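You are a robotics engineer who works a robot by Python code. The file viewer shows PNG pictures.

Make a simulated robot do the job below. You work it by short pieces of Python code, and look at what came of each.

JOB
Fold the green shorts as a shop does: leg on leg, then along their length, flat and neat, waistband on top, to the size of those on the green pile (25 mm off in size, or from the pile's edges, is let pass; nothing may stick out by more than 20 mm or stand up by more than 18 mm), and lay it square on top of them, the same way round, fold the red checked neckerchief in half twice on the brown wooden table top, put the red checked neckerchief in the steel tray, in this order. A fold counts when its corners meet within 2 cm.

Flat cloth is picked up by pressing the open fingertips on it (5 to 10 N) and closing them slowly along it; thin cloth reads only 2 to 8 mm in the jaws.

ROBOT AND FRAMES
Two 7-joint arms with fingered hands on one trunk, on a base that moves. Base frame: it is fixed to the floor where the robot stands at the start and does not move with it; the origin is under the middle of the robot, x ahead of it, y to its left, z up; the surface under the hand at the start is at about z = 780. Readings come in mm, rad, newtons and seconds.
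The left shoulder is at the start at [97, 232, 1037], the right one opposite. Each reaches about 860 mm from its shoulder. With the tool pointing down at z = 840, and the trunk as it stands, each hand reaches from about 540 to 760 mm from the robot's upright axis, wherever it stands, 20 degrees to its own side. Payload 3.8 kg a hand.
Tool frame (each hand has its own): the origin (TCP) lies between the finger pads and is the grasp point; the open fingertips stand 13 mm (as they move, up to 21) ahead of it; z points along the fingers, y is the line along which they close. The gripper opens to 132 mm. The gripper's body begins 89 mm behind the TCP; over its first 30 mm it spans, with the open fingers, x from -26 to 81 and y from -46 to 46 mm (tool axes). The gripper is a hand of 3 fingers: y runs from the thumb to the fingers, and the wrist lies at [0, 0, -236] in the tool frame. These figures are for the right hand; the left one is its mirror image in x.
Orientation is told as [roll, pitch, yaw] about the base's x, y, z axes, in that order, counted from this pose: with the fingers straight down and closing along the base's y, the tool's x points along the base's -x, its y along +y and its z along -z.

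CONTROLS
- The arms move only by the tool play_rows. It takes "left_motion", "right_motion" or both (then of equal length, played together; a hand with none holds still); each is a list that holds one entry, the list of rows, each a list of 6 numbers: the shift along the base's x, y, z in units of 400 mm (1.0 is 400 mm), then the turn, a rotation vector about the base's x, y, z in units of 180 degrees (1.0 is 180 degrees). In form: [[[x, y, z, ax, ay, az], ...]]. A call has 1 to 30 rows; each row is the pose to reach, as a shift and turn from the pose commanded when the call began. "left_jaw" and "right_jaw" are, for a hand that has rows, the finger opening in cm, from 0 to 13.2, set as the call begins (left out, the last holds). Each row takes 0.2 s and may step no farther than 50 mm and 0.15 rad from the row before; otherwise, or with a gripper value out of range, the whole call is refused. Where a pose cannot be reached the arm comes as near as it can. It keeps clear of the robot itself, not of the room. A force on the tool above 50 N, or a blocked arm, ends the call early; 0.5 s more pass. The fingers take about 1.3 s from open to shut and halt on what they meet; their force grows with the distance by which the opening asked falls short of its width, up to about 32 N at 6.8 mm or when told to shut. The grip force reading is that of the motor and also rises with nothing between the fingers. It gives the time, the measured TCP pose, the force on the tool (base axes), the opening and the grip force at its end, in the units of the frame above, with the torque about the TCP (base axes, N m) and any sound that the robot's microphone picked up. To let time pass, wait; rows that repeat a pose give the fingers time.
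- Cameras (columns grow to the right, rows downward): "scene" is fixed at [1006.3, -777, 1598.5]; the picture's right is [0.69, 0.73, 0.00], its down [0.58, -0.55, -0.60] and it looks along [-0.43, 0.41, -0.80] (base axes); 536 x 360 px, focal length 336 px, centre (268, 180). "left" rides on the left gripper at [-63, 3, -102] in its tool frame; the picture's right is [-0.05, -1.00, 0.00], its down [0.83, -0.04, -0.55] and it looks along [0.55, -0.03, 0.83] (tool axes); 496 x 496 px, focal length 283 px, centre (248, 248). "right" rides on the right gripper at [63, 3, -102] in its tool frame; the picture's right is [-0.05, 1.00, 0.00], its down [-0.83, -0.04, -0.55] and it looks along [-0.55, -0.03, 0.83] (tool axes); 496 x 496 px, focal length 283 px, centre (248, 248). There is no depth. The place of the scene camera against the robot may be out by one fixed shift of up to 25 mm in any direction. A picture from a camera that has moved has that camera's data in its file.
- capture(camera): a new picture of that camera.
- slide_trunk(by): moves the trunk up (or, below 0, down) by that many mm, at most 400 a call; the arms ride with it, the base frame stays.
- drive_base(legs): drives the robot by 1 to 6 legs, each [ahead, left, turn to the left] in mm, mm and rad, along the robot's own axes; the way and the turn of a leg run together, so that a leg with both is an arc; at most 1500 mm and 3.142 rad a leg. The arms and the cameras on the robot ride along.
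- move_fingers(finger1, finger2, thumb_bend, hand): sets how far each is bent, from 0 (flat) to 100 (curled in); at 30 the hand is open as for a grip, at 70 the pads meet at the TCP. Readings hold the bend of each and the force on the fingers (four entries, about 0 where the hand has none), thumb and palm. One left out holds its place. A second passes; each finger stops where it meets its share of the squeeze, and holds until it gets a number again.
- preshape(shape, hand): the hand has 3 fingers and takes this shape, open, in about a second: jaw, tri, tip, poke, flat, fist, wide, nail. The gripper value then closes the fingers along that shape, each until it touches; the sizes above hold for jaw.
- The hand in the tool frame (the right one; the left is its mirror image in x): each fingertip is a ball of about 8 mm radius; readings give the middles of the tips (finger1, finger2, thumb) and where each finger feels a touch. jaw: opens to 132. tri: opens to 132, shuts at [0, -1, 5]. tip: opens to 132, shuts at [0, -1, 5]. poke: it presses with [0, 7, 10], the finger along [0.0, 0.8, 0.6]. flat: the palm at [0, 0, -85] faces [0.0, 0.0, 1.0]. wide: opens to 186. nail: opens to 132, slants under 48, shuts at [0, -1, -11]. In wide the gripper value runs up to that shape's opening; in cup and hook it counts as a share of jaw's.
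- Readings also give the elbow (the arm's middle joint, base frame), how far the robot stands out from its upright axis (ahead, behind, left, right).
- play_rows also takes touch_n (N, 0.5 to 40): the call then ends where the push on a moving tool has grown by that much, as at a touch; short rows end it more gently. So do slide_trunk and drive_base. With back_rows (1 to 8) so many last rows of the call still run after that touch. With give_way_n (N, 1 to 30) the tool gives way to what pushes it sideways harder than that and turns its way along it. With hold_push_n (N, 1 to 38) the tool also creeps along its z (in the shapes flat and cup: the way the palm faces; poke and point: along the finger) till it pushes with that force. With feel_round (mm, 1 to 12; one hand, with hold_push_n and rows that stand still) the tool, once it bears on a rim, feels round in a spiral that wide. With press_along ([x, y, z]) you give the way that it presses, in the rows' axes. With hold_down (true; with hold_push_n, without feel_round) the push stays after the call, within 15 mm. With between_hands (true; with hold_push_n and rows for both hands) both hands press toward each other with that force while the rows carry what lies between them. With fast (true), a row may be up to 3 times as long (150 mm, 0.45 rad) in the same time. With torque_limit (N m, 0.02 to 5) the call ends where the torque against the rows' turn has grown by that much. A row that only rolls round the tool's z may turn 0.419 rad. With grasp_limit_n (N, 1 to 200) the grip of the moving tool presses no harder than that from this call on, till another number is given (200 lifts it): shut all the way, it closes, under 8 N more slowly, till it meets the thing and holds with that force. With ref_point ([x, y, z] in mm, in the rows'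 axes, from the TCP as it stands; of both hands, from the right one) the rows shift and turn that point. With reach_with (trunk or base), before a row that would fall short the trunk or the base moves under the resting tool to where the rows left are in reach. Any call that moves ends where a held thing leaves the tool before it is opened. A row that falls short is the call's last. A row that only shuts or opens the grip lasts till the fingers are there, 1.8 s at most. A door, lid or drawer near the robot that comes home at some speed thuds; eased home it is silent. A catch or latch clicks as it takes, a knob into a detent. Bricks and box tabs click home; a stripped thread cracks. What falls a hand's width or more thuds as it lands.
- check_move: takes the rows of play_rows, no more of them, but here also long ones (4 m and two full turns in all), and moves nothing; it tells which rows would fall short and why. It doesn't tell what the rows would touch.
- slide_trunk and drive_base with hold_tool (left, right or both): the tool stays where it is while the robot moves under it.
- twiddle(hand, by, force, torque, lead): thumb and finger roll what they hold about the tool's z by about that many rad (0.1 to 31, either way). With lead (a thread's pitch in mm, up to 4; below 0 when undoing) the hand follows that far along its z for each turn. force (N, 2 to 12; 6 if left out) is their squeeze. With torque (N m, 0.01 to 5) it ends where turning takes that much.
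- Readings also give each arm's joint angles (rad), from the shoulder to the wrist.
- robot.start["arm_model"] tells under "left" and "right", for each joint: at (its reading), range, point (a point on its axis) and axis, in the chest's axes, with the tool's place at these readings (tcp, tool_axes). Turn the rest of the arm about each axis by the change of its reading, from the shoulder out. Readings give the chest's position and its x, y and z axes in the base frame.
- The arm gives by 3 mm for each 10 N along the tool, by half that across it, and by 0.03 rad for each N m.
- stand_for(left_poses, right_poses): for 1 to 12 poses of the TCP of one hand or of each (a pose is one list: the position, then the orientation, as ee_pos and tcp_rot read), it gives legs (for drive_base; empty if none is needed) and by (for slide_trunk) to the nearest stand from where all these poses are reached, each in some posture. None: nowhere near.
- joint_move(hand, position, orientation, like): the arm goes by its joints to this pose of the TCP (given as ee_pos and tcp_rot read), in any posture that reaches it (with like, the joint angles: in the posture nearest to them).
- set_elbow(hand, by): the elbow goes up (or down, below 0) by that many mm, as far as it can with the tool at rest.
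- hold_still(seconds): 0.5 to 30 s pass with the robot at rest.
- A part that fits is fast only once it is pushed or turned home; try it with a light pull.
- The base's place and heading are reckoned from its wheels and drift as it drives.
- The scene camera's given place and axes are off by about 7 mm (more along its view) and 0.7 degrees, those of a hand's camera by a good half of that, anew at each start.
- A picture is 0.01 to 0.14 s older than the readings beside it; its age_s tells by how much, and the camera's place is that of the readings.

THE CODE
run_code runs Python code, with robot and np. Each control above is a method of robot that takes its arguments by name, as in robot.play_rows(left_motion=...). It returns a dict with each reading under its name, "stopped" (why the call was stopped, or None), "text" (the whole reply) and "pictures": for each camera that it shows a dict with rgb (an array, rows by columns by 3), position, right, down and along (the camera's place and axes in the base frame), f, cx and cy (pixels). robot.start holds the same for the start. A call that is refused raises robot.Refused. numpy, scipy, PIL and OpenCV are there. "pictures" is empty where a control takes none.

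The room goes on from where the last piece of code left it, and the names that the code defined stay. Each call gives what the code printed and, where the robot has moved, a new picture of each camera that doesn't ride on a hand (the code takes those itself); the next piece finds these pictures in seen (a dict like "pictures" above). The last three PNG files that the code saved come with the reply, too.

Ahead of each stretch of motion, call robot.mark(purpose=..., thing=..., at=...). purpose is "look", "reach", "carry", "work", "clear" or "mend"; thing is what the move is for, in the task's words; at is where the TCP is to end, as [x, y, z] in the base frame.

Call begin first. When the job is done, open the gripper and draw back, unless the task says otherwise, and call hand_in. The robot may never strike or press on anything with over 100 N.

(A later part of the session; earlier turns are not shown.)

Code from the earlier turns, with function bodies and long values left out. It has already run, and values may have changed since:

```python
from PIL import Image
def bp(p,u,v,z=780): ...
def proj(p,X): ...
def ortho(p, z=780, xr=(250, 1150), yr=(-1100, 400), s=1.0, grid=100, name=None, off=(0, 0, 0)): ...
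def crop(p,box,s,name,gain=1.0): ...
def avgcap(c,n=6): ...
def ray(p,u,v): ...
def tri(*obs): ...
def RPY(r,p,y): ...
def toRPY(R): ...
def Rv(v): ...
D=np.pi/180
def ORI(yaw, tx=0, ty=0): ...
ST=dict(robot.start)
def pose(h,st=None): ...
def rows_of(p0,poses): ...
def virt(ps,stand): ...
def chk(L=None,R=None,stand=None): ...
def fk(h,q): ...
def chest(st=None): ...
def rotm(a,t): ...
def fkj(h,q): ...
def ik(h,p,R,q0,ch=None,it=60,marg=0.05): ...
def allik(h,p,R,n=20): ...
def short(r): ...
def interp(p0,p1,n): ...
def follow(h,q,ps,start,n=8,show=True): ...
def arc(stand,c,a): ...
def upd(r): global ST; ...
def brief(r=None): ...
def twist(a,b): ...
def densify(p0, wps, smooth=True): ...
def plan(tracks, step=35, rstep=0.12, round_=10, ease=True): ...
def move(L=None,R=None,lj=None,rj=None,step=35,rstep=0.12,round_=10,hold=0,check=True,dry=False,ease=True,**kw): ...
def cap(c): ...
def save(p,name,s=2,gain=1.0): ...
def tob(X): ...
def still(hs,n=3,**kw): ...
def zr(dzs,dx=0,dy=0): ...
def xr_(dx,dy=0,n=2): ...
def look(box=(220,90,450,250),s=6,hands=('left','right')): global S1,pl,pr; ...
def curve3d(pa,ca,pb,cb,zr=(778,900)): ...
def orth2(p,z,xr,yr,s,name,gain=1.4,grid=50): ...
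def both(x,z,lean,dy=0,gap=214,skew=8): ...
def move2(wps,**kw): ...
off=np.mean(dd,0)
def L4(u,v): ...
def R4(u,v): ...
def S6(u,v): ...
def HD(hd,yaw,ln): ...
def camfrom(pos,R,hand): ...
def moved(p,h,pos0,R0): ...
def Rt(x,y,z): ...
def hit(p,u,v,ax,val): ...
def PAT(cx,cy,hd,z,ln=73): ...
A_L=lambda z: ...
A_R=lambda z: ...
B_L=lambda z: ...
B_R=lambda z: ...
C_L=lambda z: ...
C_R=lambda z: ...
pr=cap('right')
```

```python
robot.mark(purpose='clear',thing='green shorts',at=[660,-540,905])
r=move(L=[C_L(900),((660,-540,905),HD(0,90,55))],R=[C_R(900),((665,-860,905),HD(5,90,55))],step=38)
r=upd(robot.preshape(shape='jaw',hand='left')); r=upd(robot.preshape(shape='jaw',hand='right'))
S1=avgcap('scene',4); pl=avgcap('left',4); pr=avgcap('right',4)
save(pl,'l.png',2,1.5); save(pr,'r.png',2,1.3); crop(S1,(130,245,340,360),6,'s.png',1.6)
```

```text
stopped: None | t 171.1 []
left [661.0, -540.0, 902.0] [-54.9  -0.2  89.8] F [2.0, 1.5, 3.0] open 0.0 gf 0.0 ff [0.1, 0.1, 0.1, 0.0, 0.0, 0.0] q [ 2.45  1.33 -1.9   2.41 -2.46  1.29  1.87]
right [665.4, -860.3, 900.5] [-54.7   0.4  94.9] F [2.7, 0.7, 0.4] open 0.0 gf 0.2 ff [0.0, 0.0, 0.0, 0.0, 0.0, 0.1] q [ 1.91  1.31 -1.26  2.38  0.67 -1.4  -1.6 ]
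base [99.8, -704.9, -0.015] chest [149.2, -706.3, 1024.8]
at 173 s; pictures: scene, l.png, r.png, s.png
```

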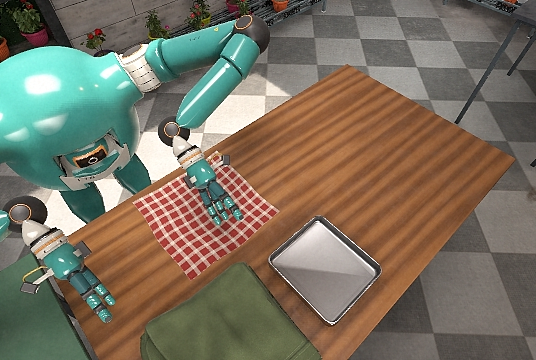

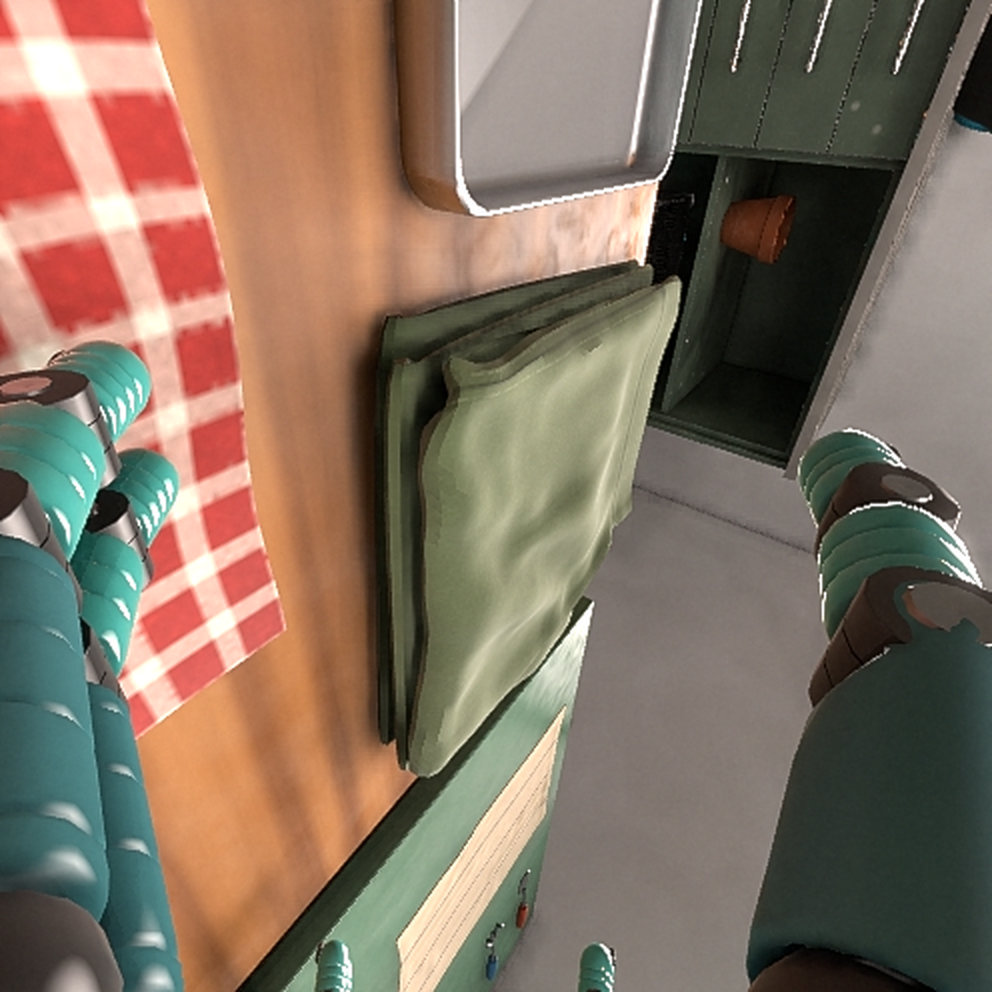

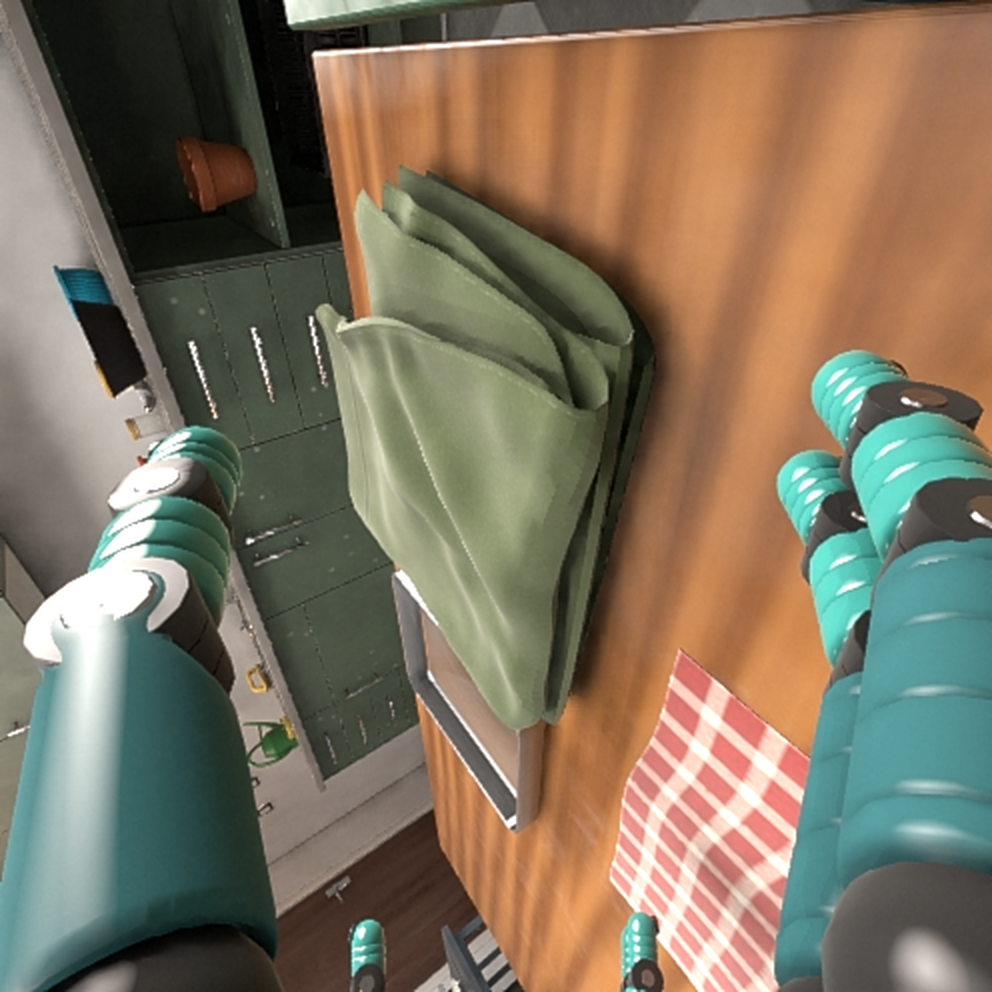

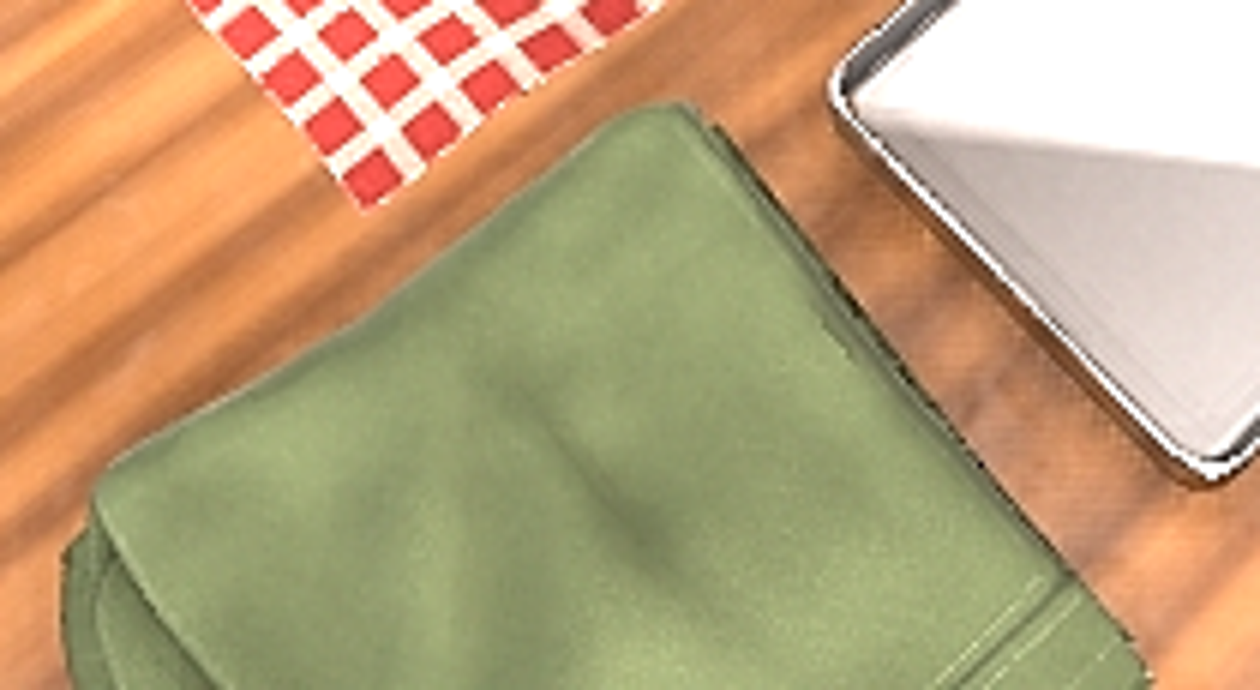

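```python
pl5,pr5=pl,pr
def rotcrop(p,box,s,name,gain,k):
    im=Image.fromarray(np.clip(p['rgb']*gain,0,255).astype('u1')).crop(box); im=im.resize((im.width*s,im.height*s),Image.BICUBIC); im.save(name)
crop(pl,(180,120,350,400),4,'l.png',1.8); crop(pr,(145,70,340,375),4,'r.png',1.6)
```

```text
at 173 s; pictures: l.png, r.png
```

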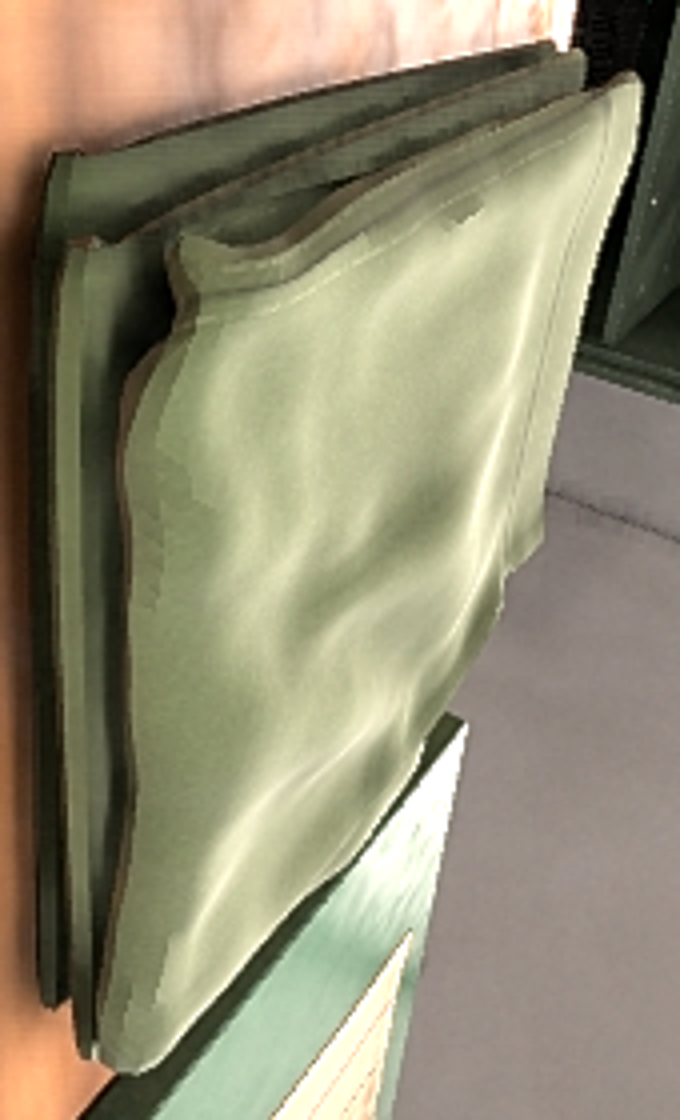

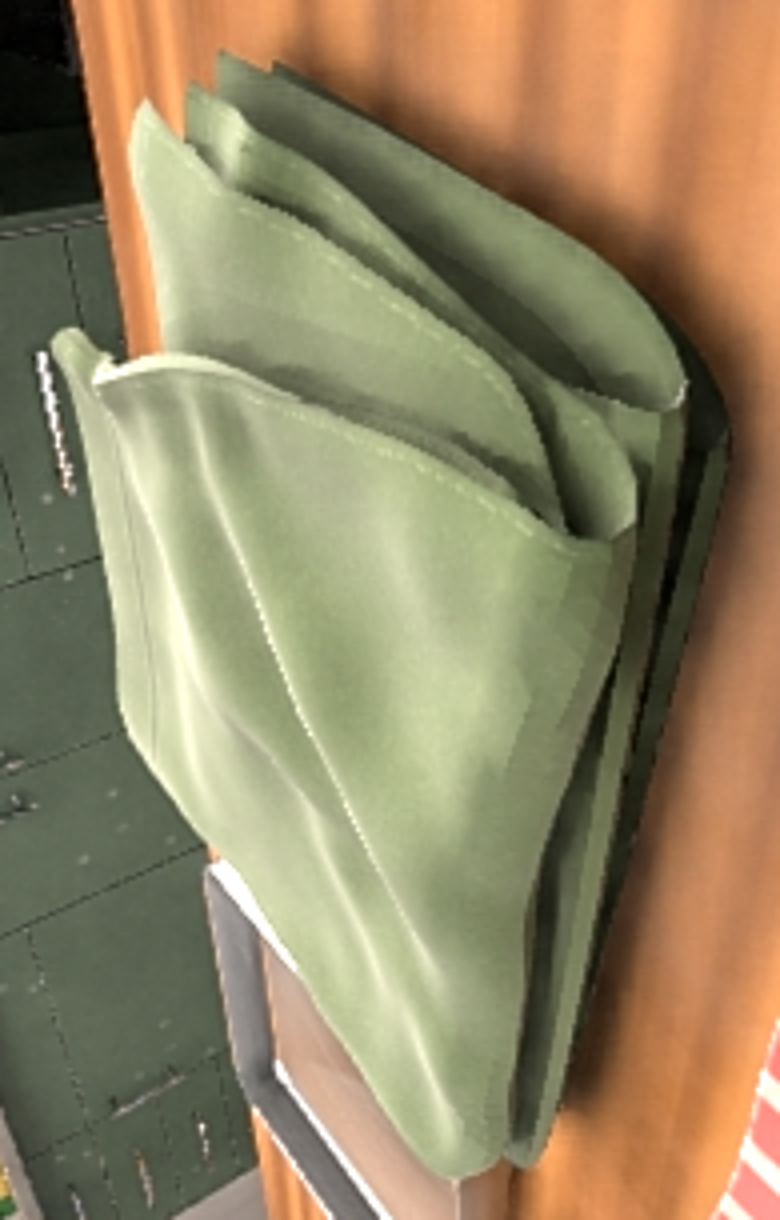

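```python
def Lq(u,v): return (pl,180+u/4-.38,120+v/4-.38)
def Rq(u,v): return (pr,145+u/4-.38,70+v/4-.38)
print('waist corner',tri(Lq(542,541),Rq(55,338)))
print('seam end',tri(Lq(505,572),Rq(97,378)))
print('side bump',tri(Lq(503,605),Rq(112,366)))
print('waist fold',tri(Lq(640,95),Rq(119,700)))
print('near right top',tri(Lq(140,1074),Rq(585,542)),'front',tri(Lq(105,1065),Rq(628,530)))
print('pile near right',tri(Lq(85,1056),Rq(683,388)),'lower',tri(Lq(45,1005),Rq(730,430)))
print('near left',tri(Lq(180,238),Rq(480,1172)),'pile nl',tri(Lq(70,242),Rq(535,1165)))
for u,v in [(200,835),(295,975),(380,1110),(420,1160),(450,1178)]:
    print('left silhouette',hit(*Rq(u,v),1,-580),hit(*Rq(u,v),1,-600))
for u,v in [(450,700),(420,765),(350,865),(260,945),(165,1055)]:
    print('right silhouette',hit(*Lq(u,v),1,-790),hit(*Lq(u,v),1,-815))
for u,v in [(200,357),(300,402),(420,450),(520,510)]:
    print('side edge',[bp(*Rq(u,v),z).round().tolist() for z in(815,825,835)])
```

```text
waist corner (array([1017. , -780.1,  819.6]), [1.2, 1.2])
seam end (array([ 978.3, -776.5,  818.9]), [0.5, 0.5])
side bump (array([ 965.1, -785. ,  821.5]), [4.3, 4.3])
waist fold (array([1051.1, -583.1,  810.2]), [0.3, 0.3])
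near right top (array([ 723.2, -825.3,  821.1]), [1.2, 1.2]) front (array([ 720.1, -825.9,  811. ]), [0.2, 0.2])
pile near right (array([ 727.3, -847.8,  793.9]), [0.2, 0.2]) lower (array([ 727.6, -834.9,  776.5]), [0.3, 0.3])
near left (array([ 751.3, -561. ,  812.7]), [2.3, 2.3]) pile nl (array([ 740.1, -563.3,  794.8]), [0.3, 0.3])
left silhouette [ 941. -580.  820.] [ 920. -600.  828.]
left silhouette [ 848. -580.  826.] [ 833. -600.  834.]
left silhouette [ 780. -580.  833.] [ 769. -600.  840.]
left silhouette [ 757. -580.  832.] [ 747. -600.  839.]
left silhouette [ 746. -580.  828.] [ 736. -600.  835.]
right silhouette [ 902. -790.  834.] [ 928. -815.  824.]
right silhouette [ 863. -790.  841.] [ 886. -815.  832.]
right silhouette [ 808. -790.  845.] [ 826. -815.  836.]
right silhouette [ 764. -790.  838.] [ 779. -815.  829.]
right silhouette [ 718. -790.  838.] [ 729. -815.  828.]
side edge [[896.0, -808.0, 815.0], [874.0, -817.0, 825.0], [852.0, -825.0, 835.0]]
side edge [[837.0, -814.0, 815.0], [819.0, -822.0, 825.0], [802.0, -830.0, 835.0]]
side edge [[783.0, -820.0, 815.0], [769.0, -828.0, 825.0], [755.0, -836.0, 835.0]]
side edge [[747.0, -820.0, 815.0], [736.0, -828.0, 825.0], [725.0, -835.0, 835.0]]
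at 173 s; pictures: none, as the robot has not moved
```

```python
S1o=dict(S1); S1o['position']=np.array(S1['position'])+off
ims=[]
for p,g in((pl,1.7),(pr,1.6),(S1o,1.7)):
    im=ortho(p,z=828,xr=(700,1040),yr=(-900,-540),s=2,grid=50); a=np.array(im).astype(float); ims.append(np.clip((a*g-60)*1.3,0,255).astype('u1'))
Image.fromarray(np.hstack(ims)).save('s.png')
```

```text
at 173 s; pictures: none, as the robot has not moved
```

```python
print([i.shape for i in ims])
for i,n in zip(ims,('o1.png','o2.png','o3.png')): Image.fromarray(i).save(n)
```

```text
[(680, 720, 3), (680, 720, 3), (680, 720, 3)]
at 173 s; pictures: o1.png, o2.png, o3.png
```

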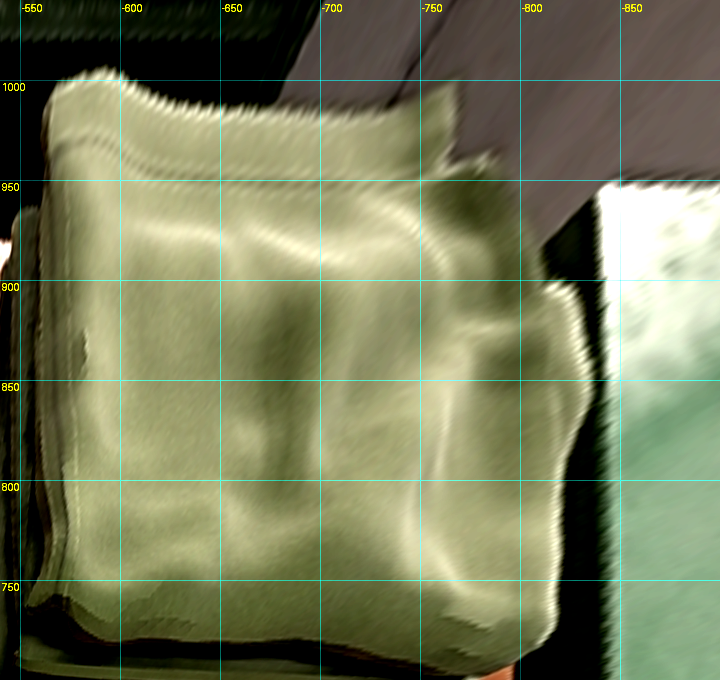

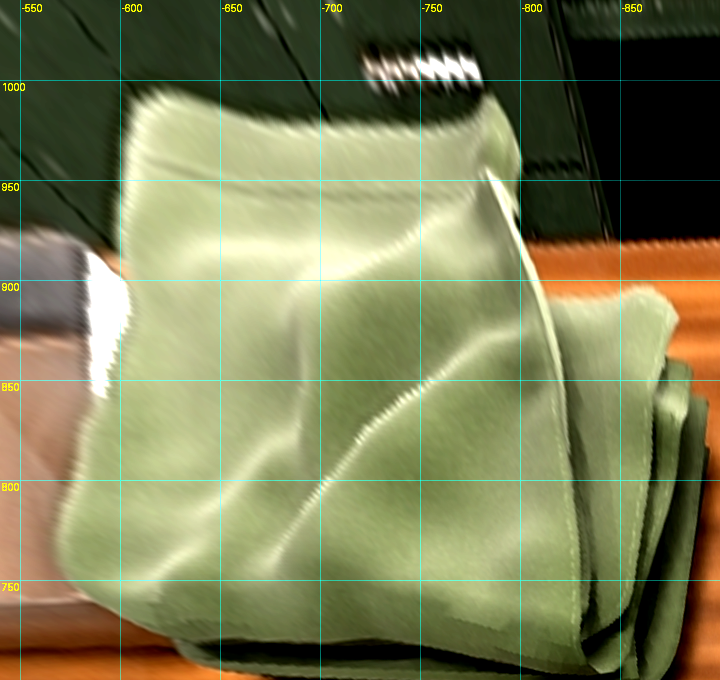

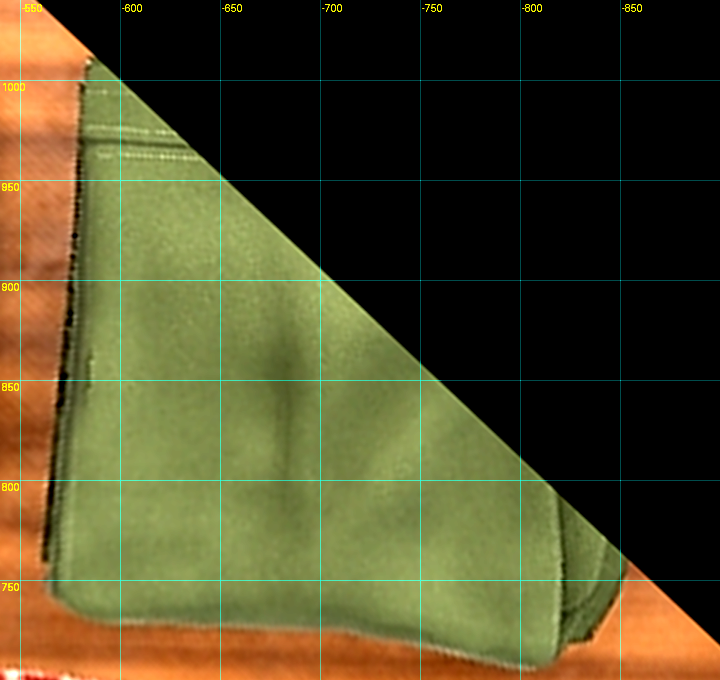

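```python
print('kerchief corner',tri((pl,142.8,314.5),(pr,340.3,324.8)), bp(pl,142.8,314.5,782).round(), bp(pr,340.3,324.8,782).round())
print('kerchief x1',tri((pl,112,313),(pr,355,359)))
crop(pl,(0,200,170,380),6,'o1.png',1.1); crop(pr,(290,310,420,496),6,'o2.png',1.0)
# side-edge curve in right picture against silhouette in left picture
import cv2
```

```text
kerchief corner (array([ 680.9, -688.7,  771.3]), [0.5, 0.5]) [ 674. -676.  782.] [ 676. -702.  782.]
kerchief x1 (array([ 653.6, -662.7,  772.6]), [0.8, 0.8])
at 173 s; pictures: o1.png, o2.png
```

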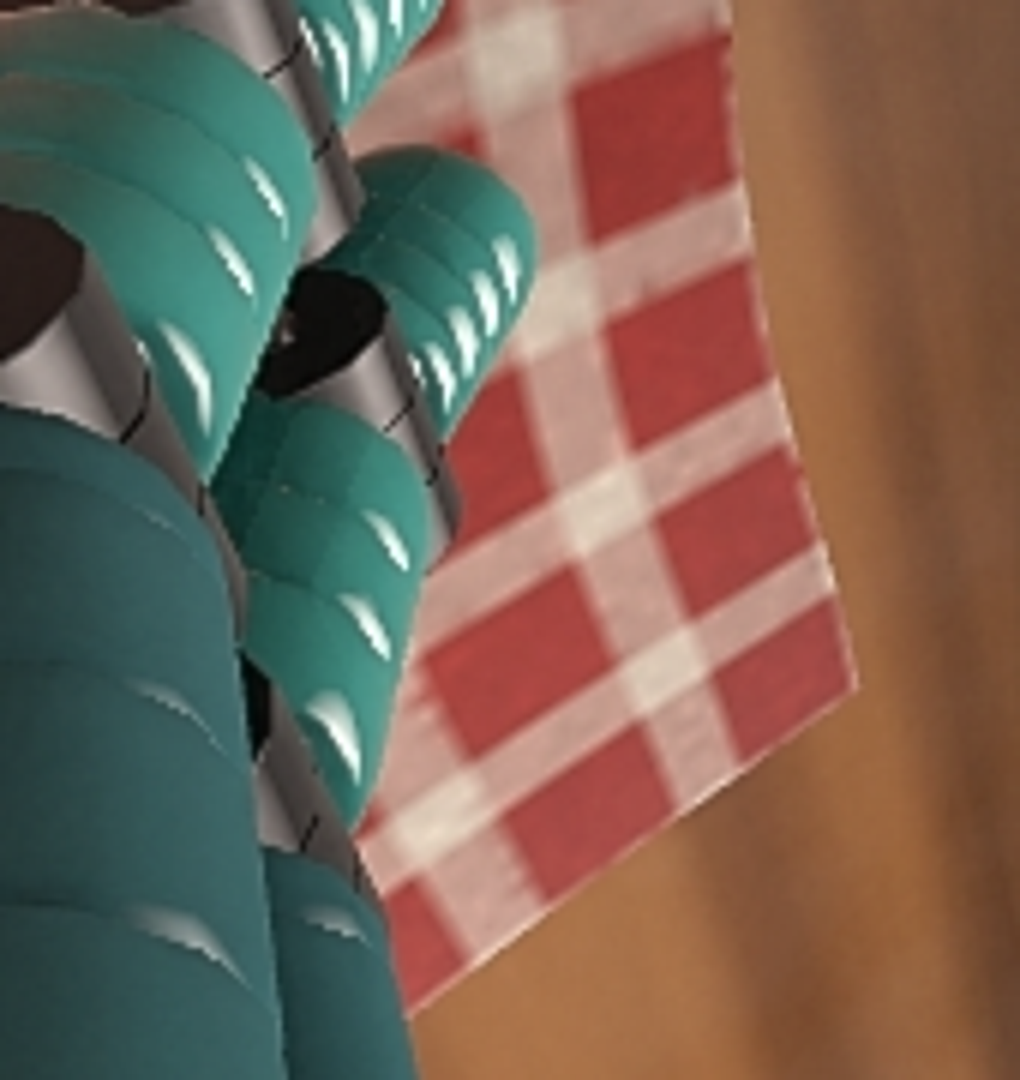

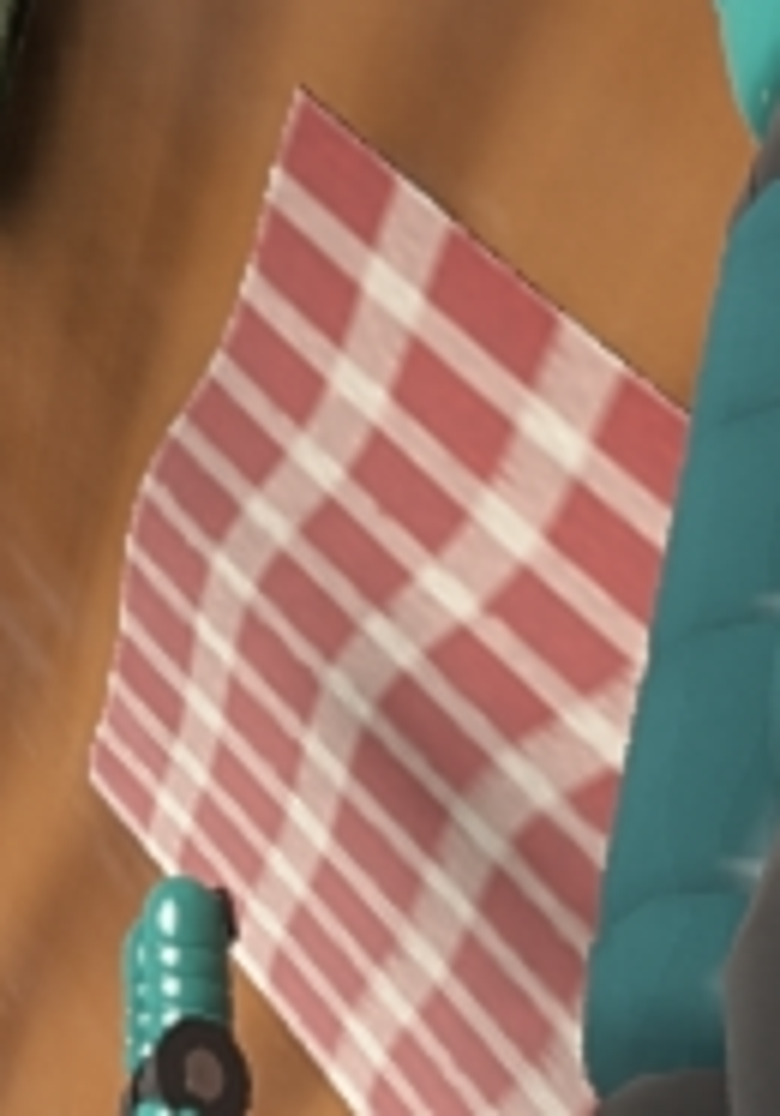

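```python
E_L=lambda z:PAT(765,-588,4,z,68); E_R=lambda z:PAT(848,-797,10,z,70)
robot.mark(purpose='work',thing='green shorts',at=[785,-587,852])
r=move(L=[((740,-570,925),HD(2,90,62)),E_L(905),E_L(862)],R=[((770,-825,925),HD(8,90,63)),E_R(905),E_R(858)],lj=4.0,rj=4.0,step=38)
r=still(('left','right'),9,hold_push_n=20,press_along=[0,0,-1])
print(ST['left_fingertips'],ST['right_fingertips'])
```

```text
stopped: None | t 175.2 []
left [784.6, -586.8, 863.3] [-68.    0.4  93.8] F [0.9, 1.7, 5.7] open 37.6 gf 0.0 ff [0.0, 0.0, 0.0, 0.0, 0.1, 0.0] q [ 2.23  0.98 -1.9   1.95 -2.79  1.29  2.03]
right [868.0, -793.9, 859.1] [-7.000e+01  1.000e-01  1.002e+02] F [3.3, 1.1, 2.6] open 38.5 gf 0.0 ff [0.0, 0.1, 0.0, 0.1, 0.0, 0.1] q [ 1.8   0.91 -1.31  1.58  0.22 -0.89 -1.68]
base [99.7, -704.9, -0.015] chest [148.7, -706.2, 1025.2]
stopped: None | t 177.5 []
left [784.2, -586.9, 860.9] [-68.1   0.2  93.9] F [2.2, 3.0, 20.6] open 39.4 gf 0.0 ff [0.1, 0.1, 0.0, 0.0, 0.0, 0.0] q [ 2.22  0.98 -1.89  1.94 -2.79  1.29  2.03]
right [867.8, -793.9, 856.2] [-7.010e+01  1.000e-01  1.003e+02] F [5.5, 0.1, 20.9] open 39.8 gf 0.1 ff [0.0, 0.1, 0.0, 0.0, 0.1, 0.0] q [ 1.79  0.9  -1.31  1.57  0.21 -0.88 -1.67]
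base [99.8, -704.9, -0.015] chest [146.5, -706.2, 1025.1]
[[-11.8, 27.6, 5.4], [12.4, 26.9, 5.0], [0.2, -29.3, 3.4]] [[12.2, 26.9, 6.1], [-11.7, 26.4, 4.8], [0.0, -28.6, 4.5]]
at 178 s; pictures: scene
```

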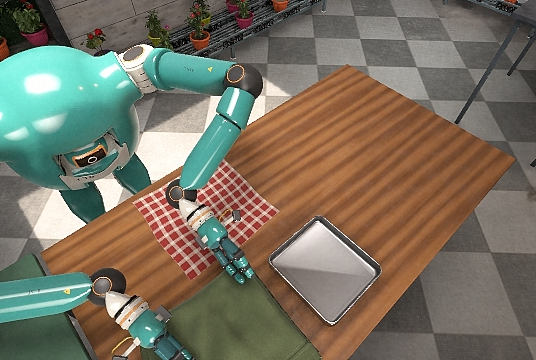

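```python
robot.mark(purpose='clear',thing='green shorts',at=[660,-540,905])
r=move(L=[E_L(905),((659,-540,910),HD(0,90,55))],R=[E_R(905),((664,-860,910),HD(5,90,55))],step=40,lj=4.5,rj=4.5)
S1=avgcap('scene',4); pl=avgcap('left',4); pr=avgcap('right',4)
for p,g,n in((pl,1.7,'o1.png'),(pr,1.6,'o2.png')):
    im=ortho(p,z=828,xr=(700,1040),yr=(-900,-540),s=2,grid=50); a=np.array(im).astype(float); Image.fromarray(np.clip((a*g-60)*1.3,0,255).astype('u1')).save(n)
save(pr,'r.png',2,1.3)
```

```text
stopped: None | t 179.6 []
left [659.6, -539.4, 899.0] [-54.8  -0.1  90.1] F [2.0, 1.3, 3.1] open 45.1 gf 0.0 ff [0.0, 0.1, 0.0, 0.0, 0.0, 0.0] q [ 2.41  1.33 -1.87  2.42 -2.47  1.3   1.87]
right [663.6, -859.6, 895.1] [-54.9  -0.2  94.8] F [2.4, 0.7, 0.6] open 45.1 gf 0.1 ff [0.0, 0.0, 0.0, 0.0, 0.0, 0.1] q [ 1.86  1.3  -1.23  2.38  0.65 -1.4  -1.6 ]
base [99.8, -704.9, -0.015] chest [149.0, -706.3, 1025.8]
at 180 s; pictures: scene, o1.png, o2.png, r.png
```

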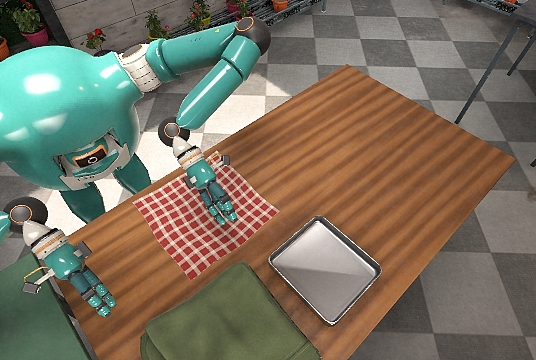

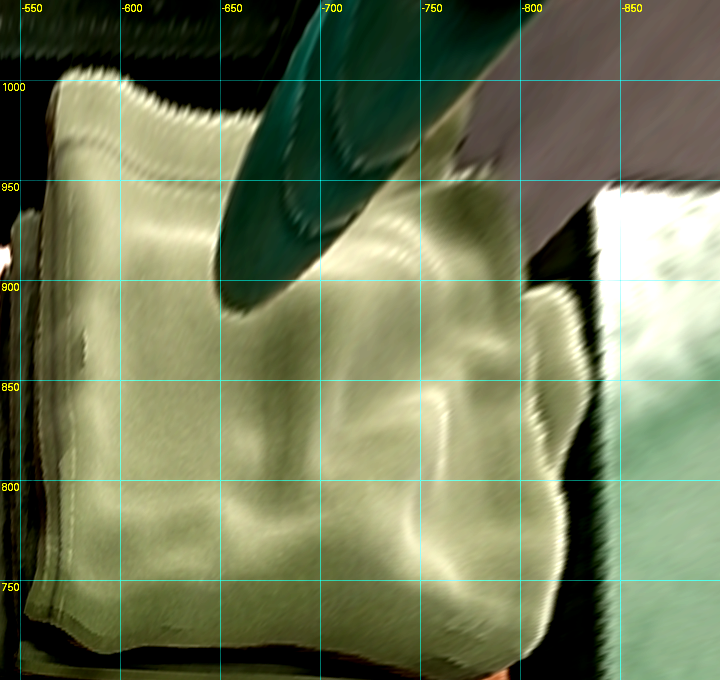

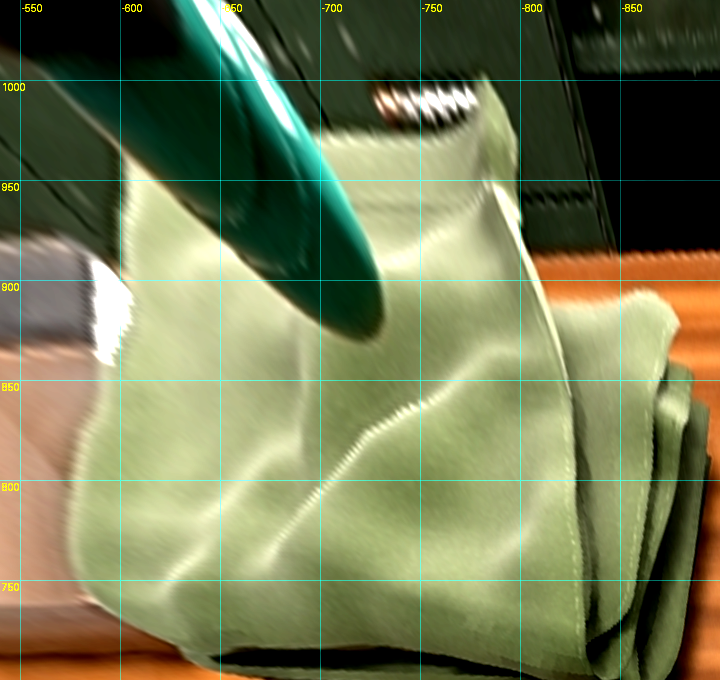

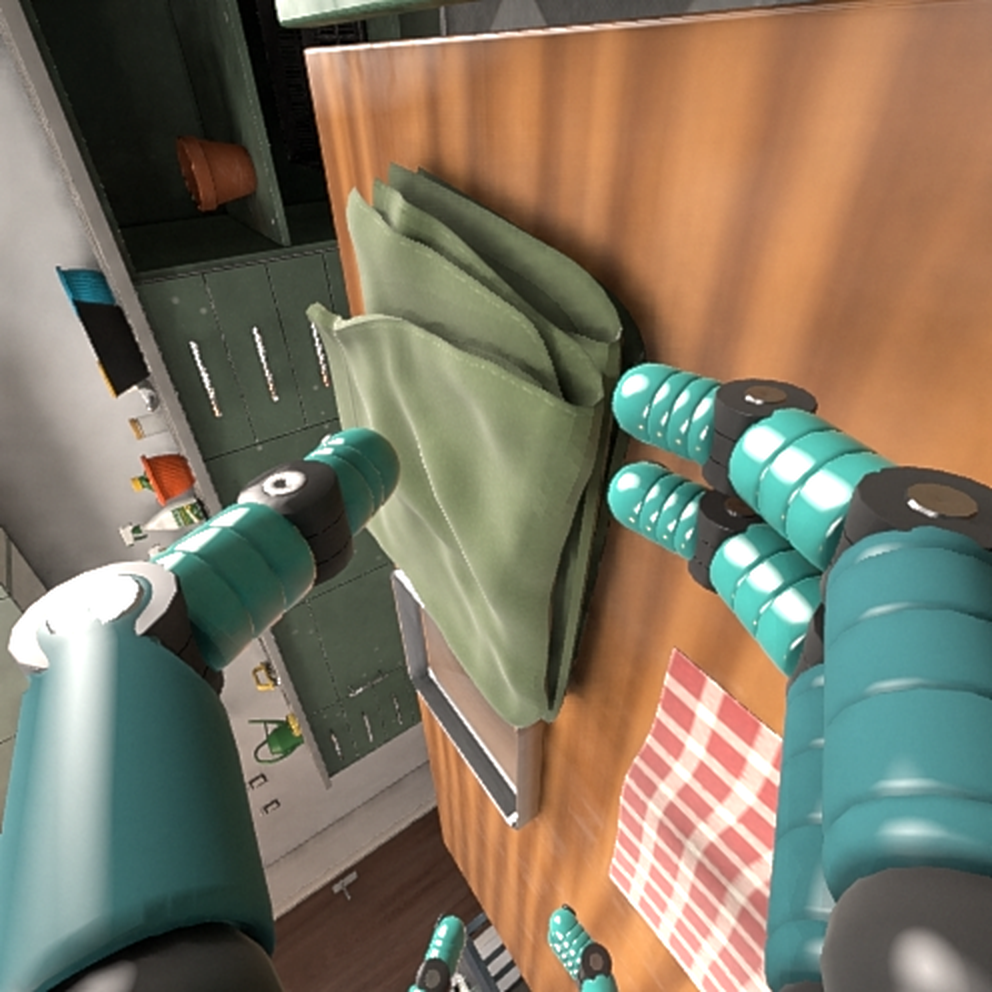

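```python
crop(pr,(140,135,200,195),14,'o1.png',1.5); crop(pr5,(140,135,200,195),14,'o2.png',1.5)
crop(pl,(270,215,340,310),10,'o3.png',1.8)
print(pr['position'],pr5['position'])
```

```text
[ 584.2 -929.7  951. ] [ 586.8 -929.6  956.7]
at 180 s; pictures: o1.png, o2.png, o3.png
```

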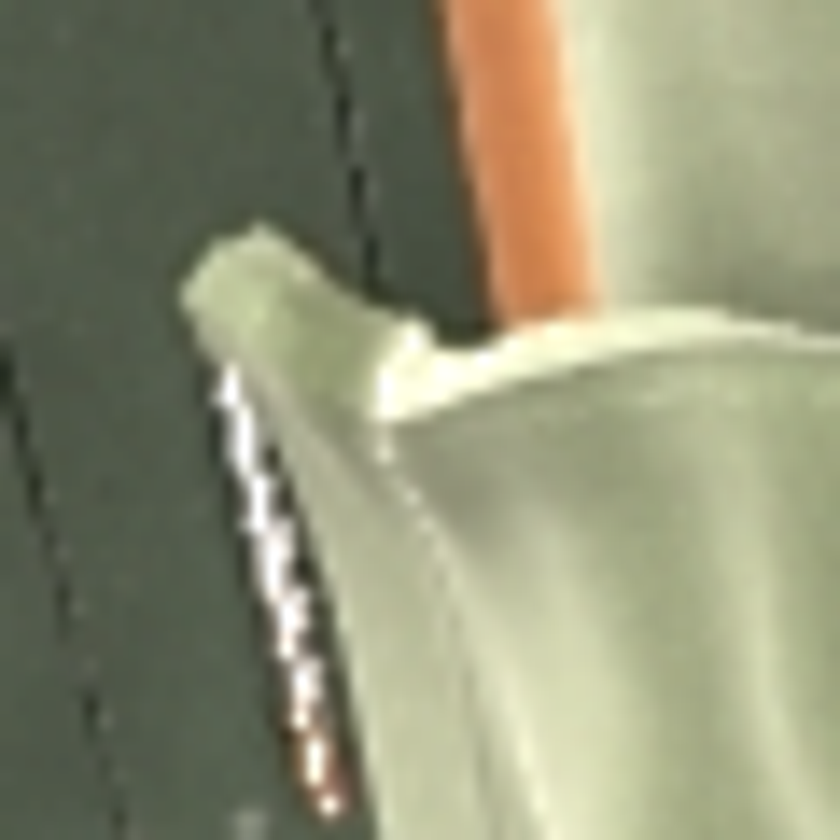

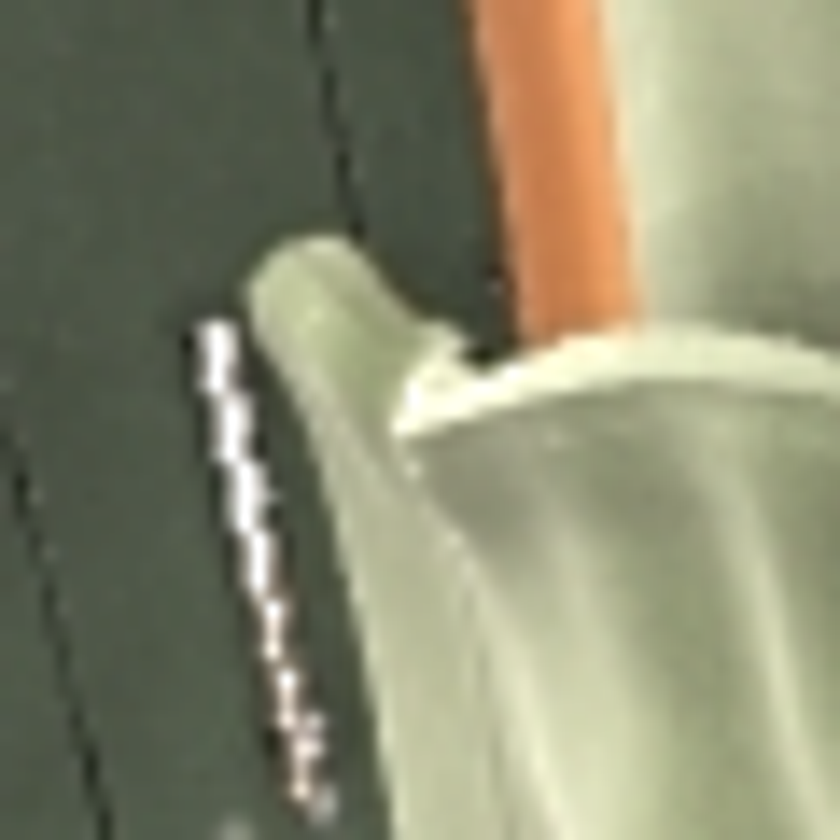

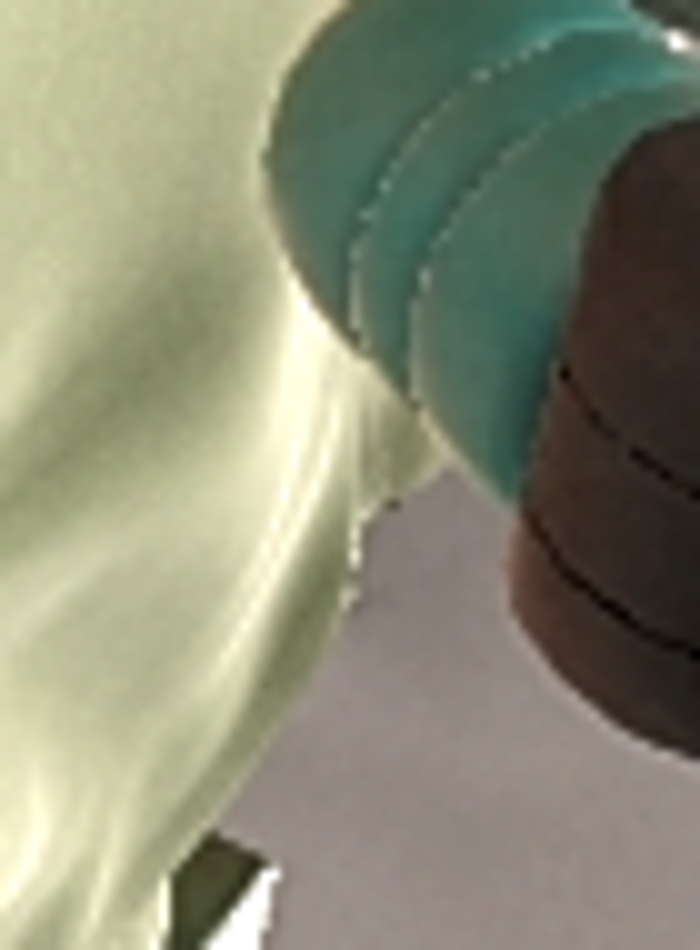

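```python
stand=(-30,-560,0)
def T(name,L,R):
    print(name,short(chk(L,R,stand)))
V=ORI(90)
g1=([((525,-397,870),V),((525,-397,795),V)],[((520,-652,870),V),((520,-652,795),V)])
def two(x,z,ln,c=-524,g=127): return ((x,c+g,z),HD(0,90,ln)),((x,c-g,z),HD(0,90,ln))
seq=[two(525,870,0),two(525,795,0),two(540,950,0),two(680,940,80),two(600,860,70),two(520,815,55),two(480,830,55),two(520,900,30)]
T('fold1',[a for a,b in seq],[b for a,b in seq])
for tilt in (0,3,6):
    s2=[(((600,-440,900),ORI(45)),((520,-640,900),ORI(45))),(((637,-524,870),ORI(0,0,tilt)),((525,-524,870),ORI(0,0,-tilt))),(((637,-524,795),ORI(0,0,tilt)),((525,-524,795),ORI(0,0,-tilt)))]
    T('grasp2 %d'%tilt,[seq[0][0]]+[a for a,b in s2],[seq[0][1]]+[b for a,b in s2])
```

```text
fold1 left hand would fall short: row 4, 5 (row 4: joint 5 at its end (1 is at the shoulder); short by 11.0 mm and 0.105 rad; another posture of the arm reaches the last pose; with reach_with the robot looks for a place from which the rows are in reach)
grasp2 0 every row is in reach
grasp2 3 every row is in reach
grasp2 6 left hand would fall short: row 3, 4 (row 3: the arm is stretched; short by 11.0 mm and 0.087 rad; the last pose is in reach with the trunk moved by -50.0 mm; with reach_with the robot looks for a place from which the rows are in reach)
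right hand would fall short: row 3, 4 (row 3: the arm would meet the other arm; short by 4.0 mm and 0.017 rad; another posture of the arm reaches the last pose; with reach_with the robot looks for a place from which the rows are in reach)
at 180 s; pictures: scene
```

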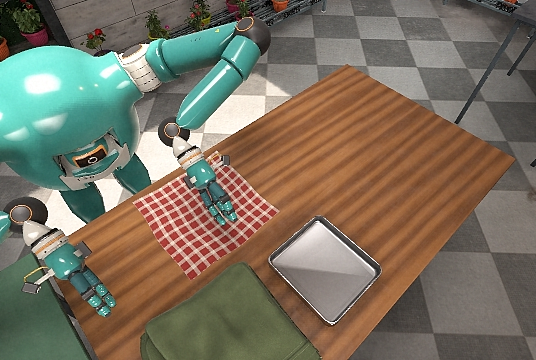

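```python
robot.mark(purpose='reach',thing='red checked neckerchief',at=[525,-397,860])
b=ST['robot x, y, heading']
r=upd(robot.drive_base(legs=[twist(b,(-34,-556,0))])); brief(r)
r=move(L=[((525,-398,865),V)],R=[((520,-652,865),V)],lj=4.2,rj=4.2)
S1=avgcap('scene',4); pl=avgcap('left',4); pr=avgcap('right',4)
orth2(pl,783,(350,700),(-700,-340),3,'o1.png',1.0); orth2(pr,781,(350,700),(-700,-340),3,'o2.png',1.0)
```

```text
stopped: None | t 181.7 []
left [523.7, -375.0, 898.5] [-54.8  -0.1  91.6] F [1.9, 1.4, 3.2] open 45.1 gf 0.0 ff [0.1, 0.1, 0.0, 0.0, 0.0, 0.0] q [ 2.41  1.33 -1.87  2.42 -2.47  1.3   1.87]
right [536.5, -694.5, 894.8] [-54.8  -0.2  96.3] F [2.3, 0.5, 0.5] open 45.1 gf 0.0 ff [0.0, 0.0, 0.0, 0.1, 0.0, 0.0] q [ 1.86  1.3  -1.23  2.38  0.65 -1.4  -1.6 ]
base [-30.6, -560.0, 0.019] chest [17.8, -555.3, 1026.0]
stopped: None | t 184.3 []
left [524.1, -397.2, 865.2] [ 0.   0.1 90.1] F [3.0, -0.6, 2.7] open 41.8 gf 0.1 ff [0.0, 0.1, 0.0, 0.0, 0.0, 0.0] q [ 2.4   1.07 -1.76  1.6  -1.2   1.38  0.94]
right [520.0, -650.9, 865.4] [-0.1  0.  90. ] F [1.8, 0.0, 1.1] open 42.7 gf 0.1 ff [0.1, 0.1, 0.1, 0.0, 0.1, 0.0] q [ 2.04  0.94 -1.18  1.59  1.65 -1.7  -2.01]
base [-31.0, -559.6, 0.019] chest [17.4, -554.1, 1025.4]
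at 184 s; pictures: scene, o1.png, o2.png
```

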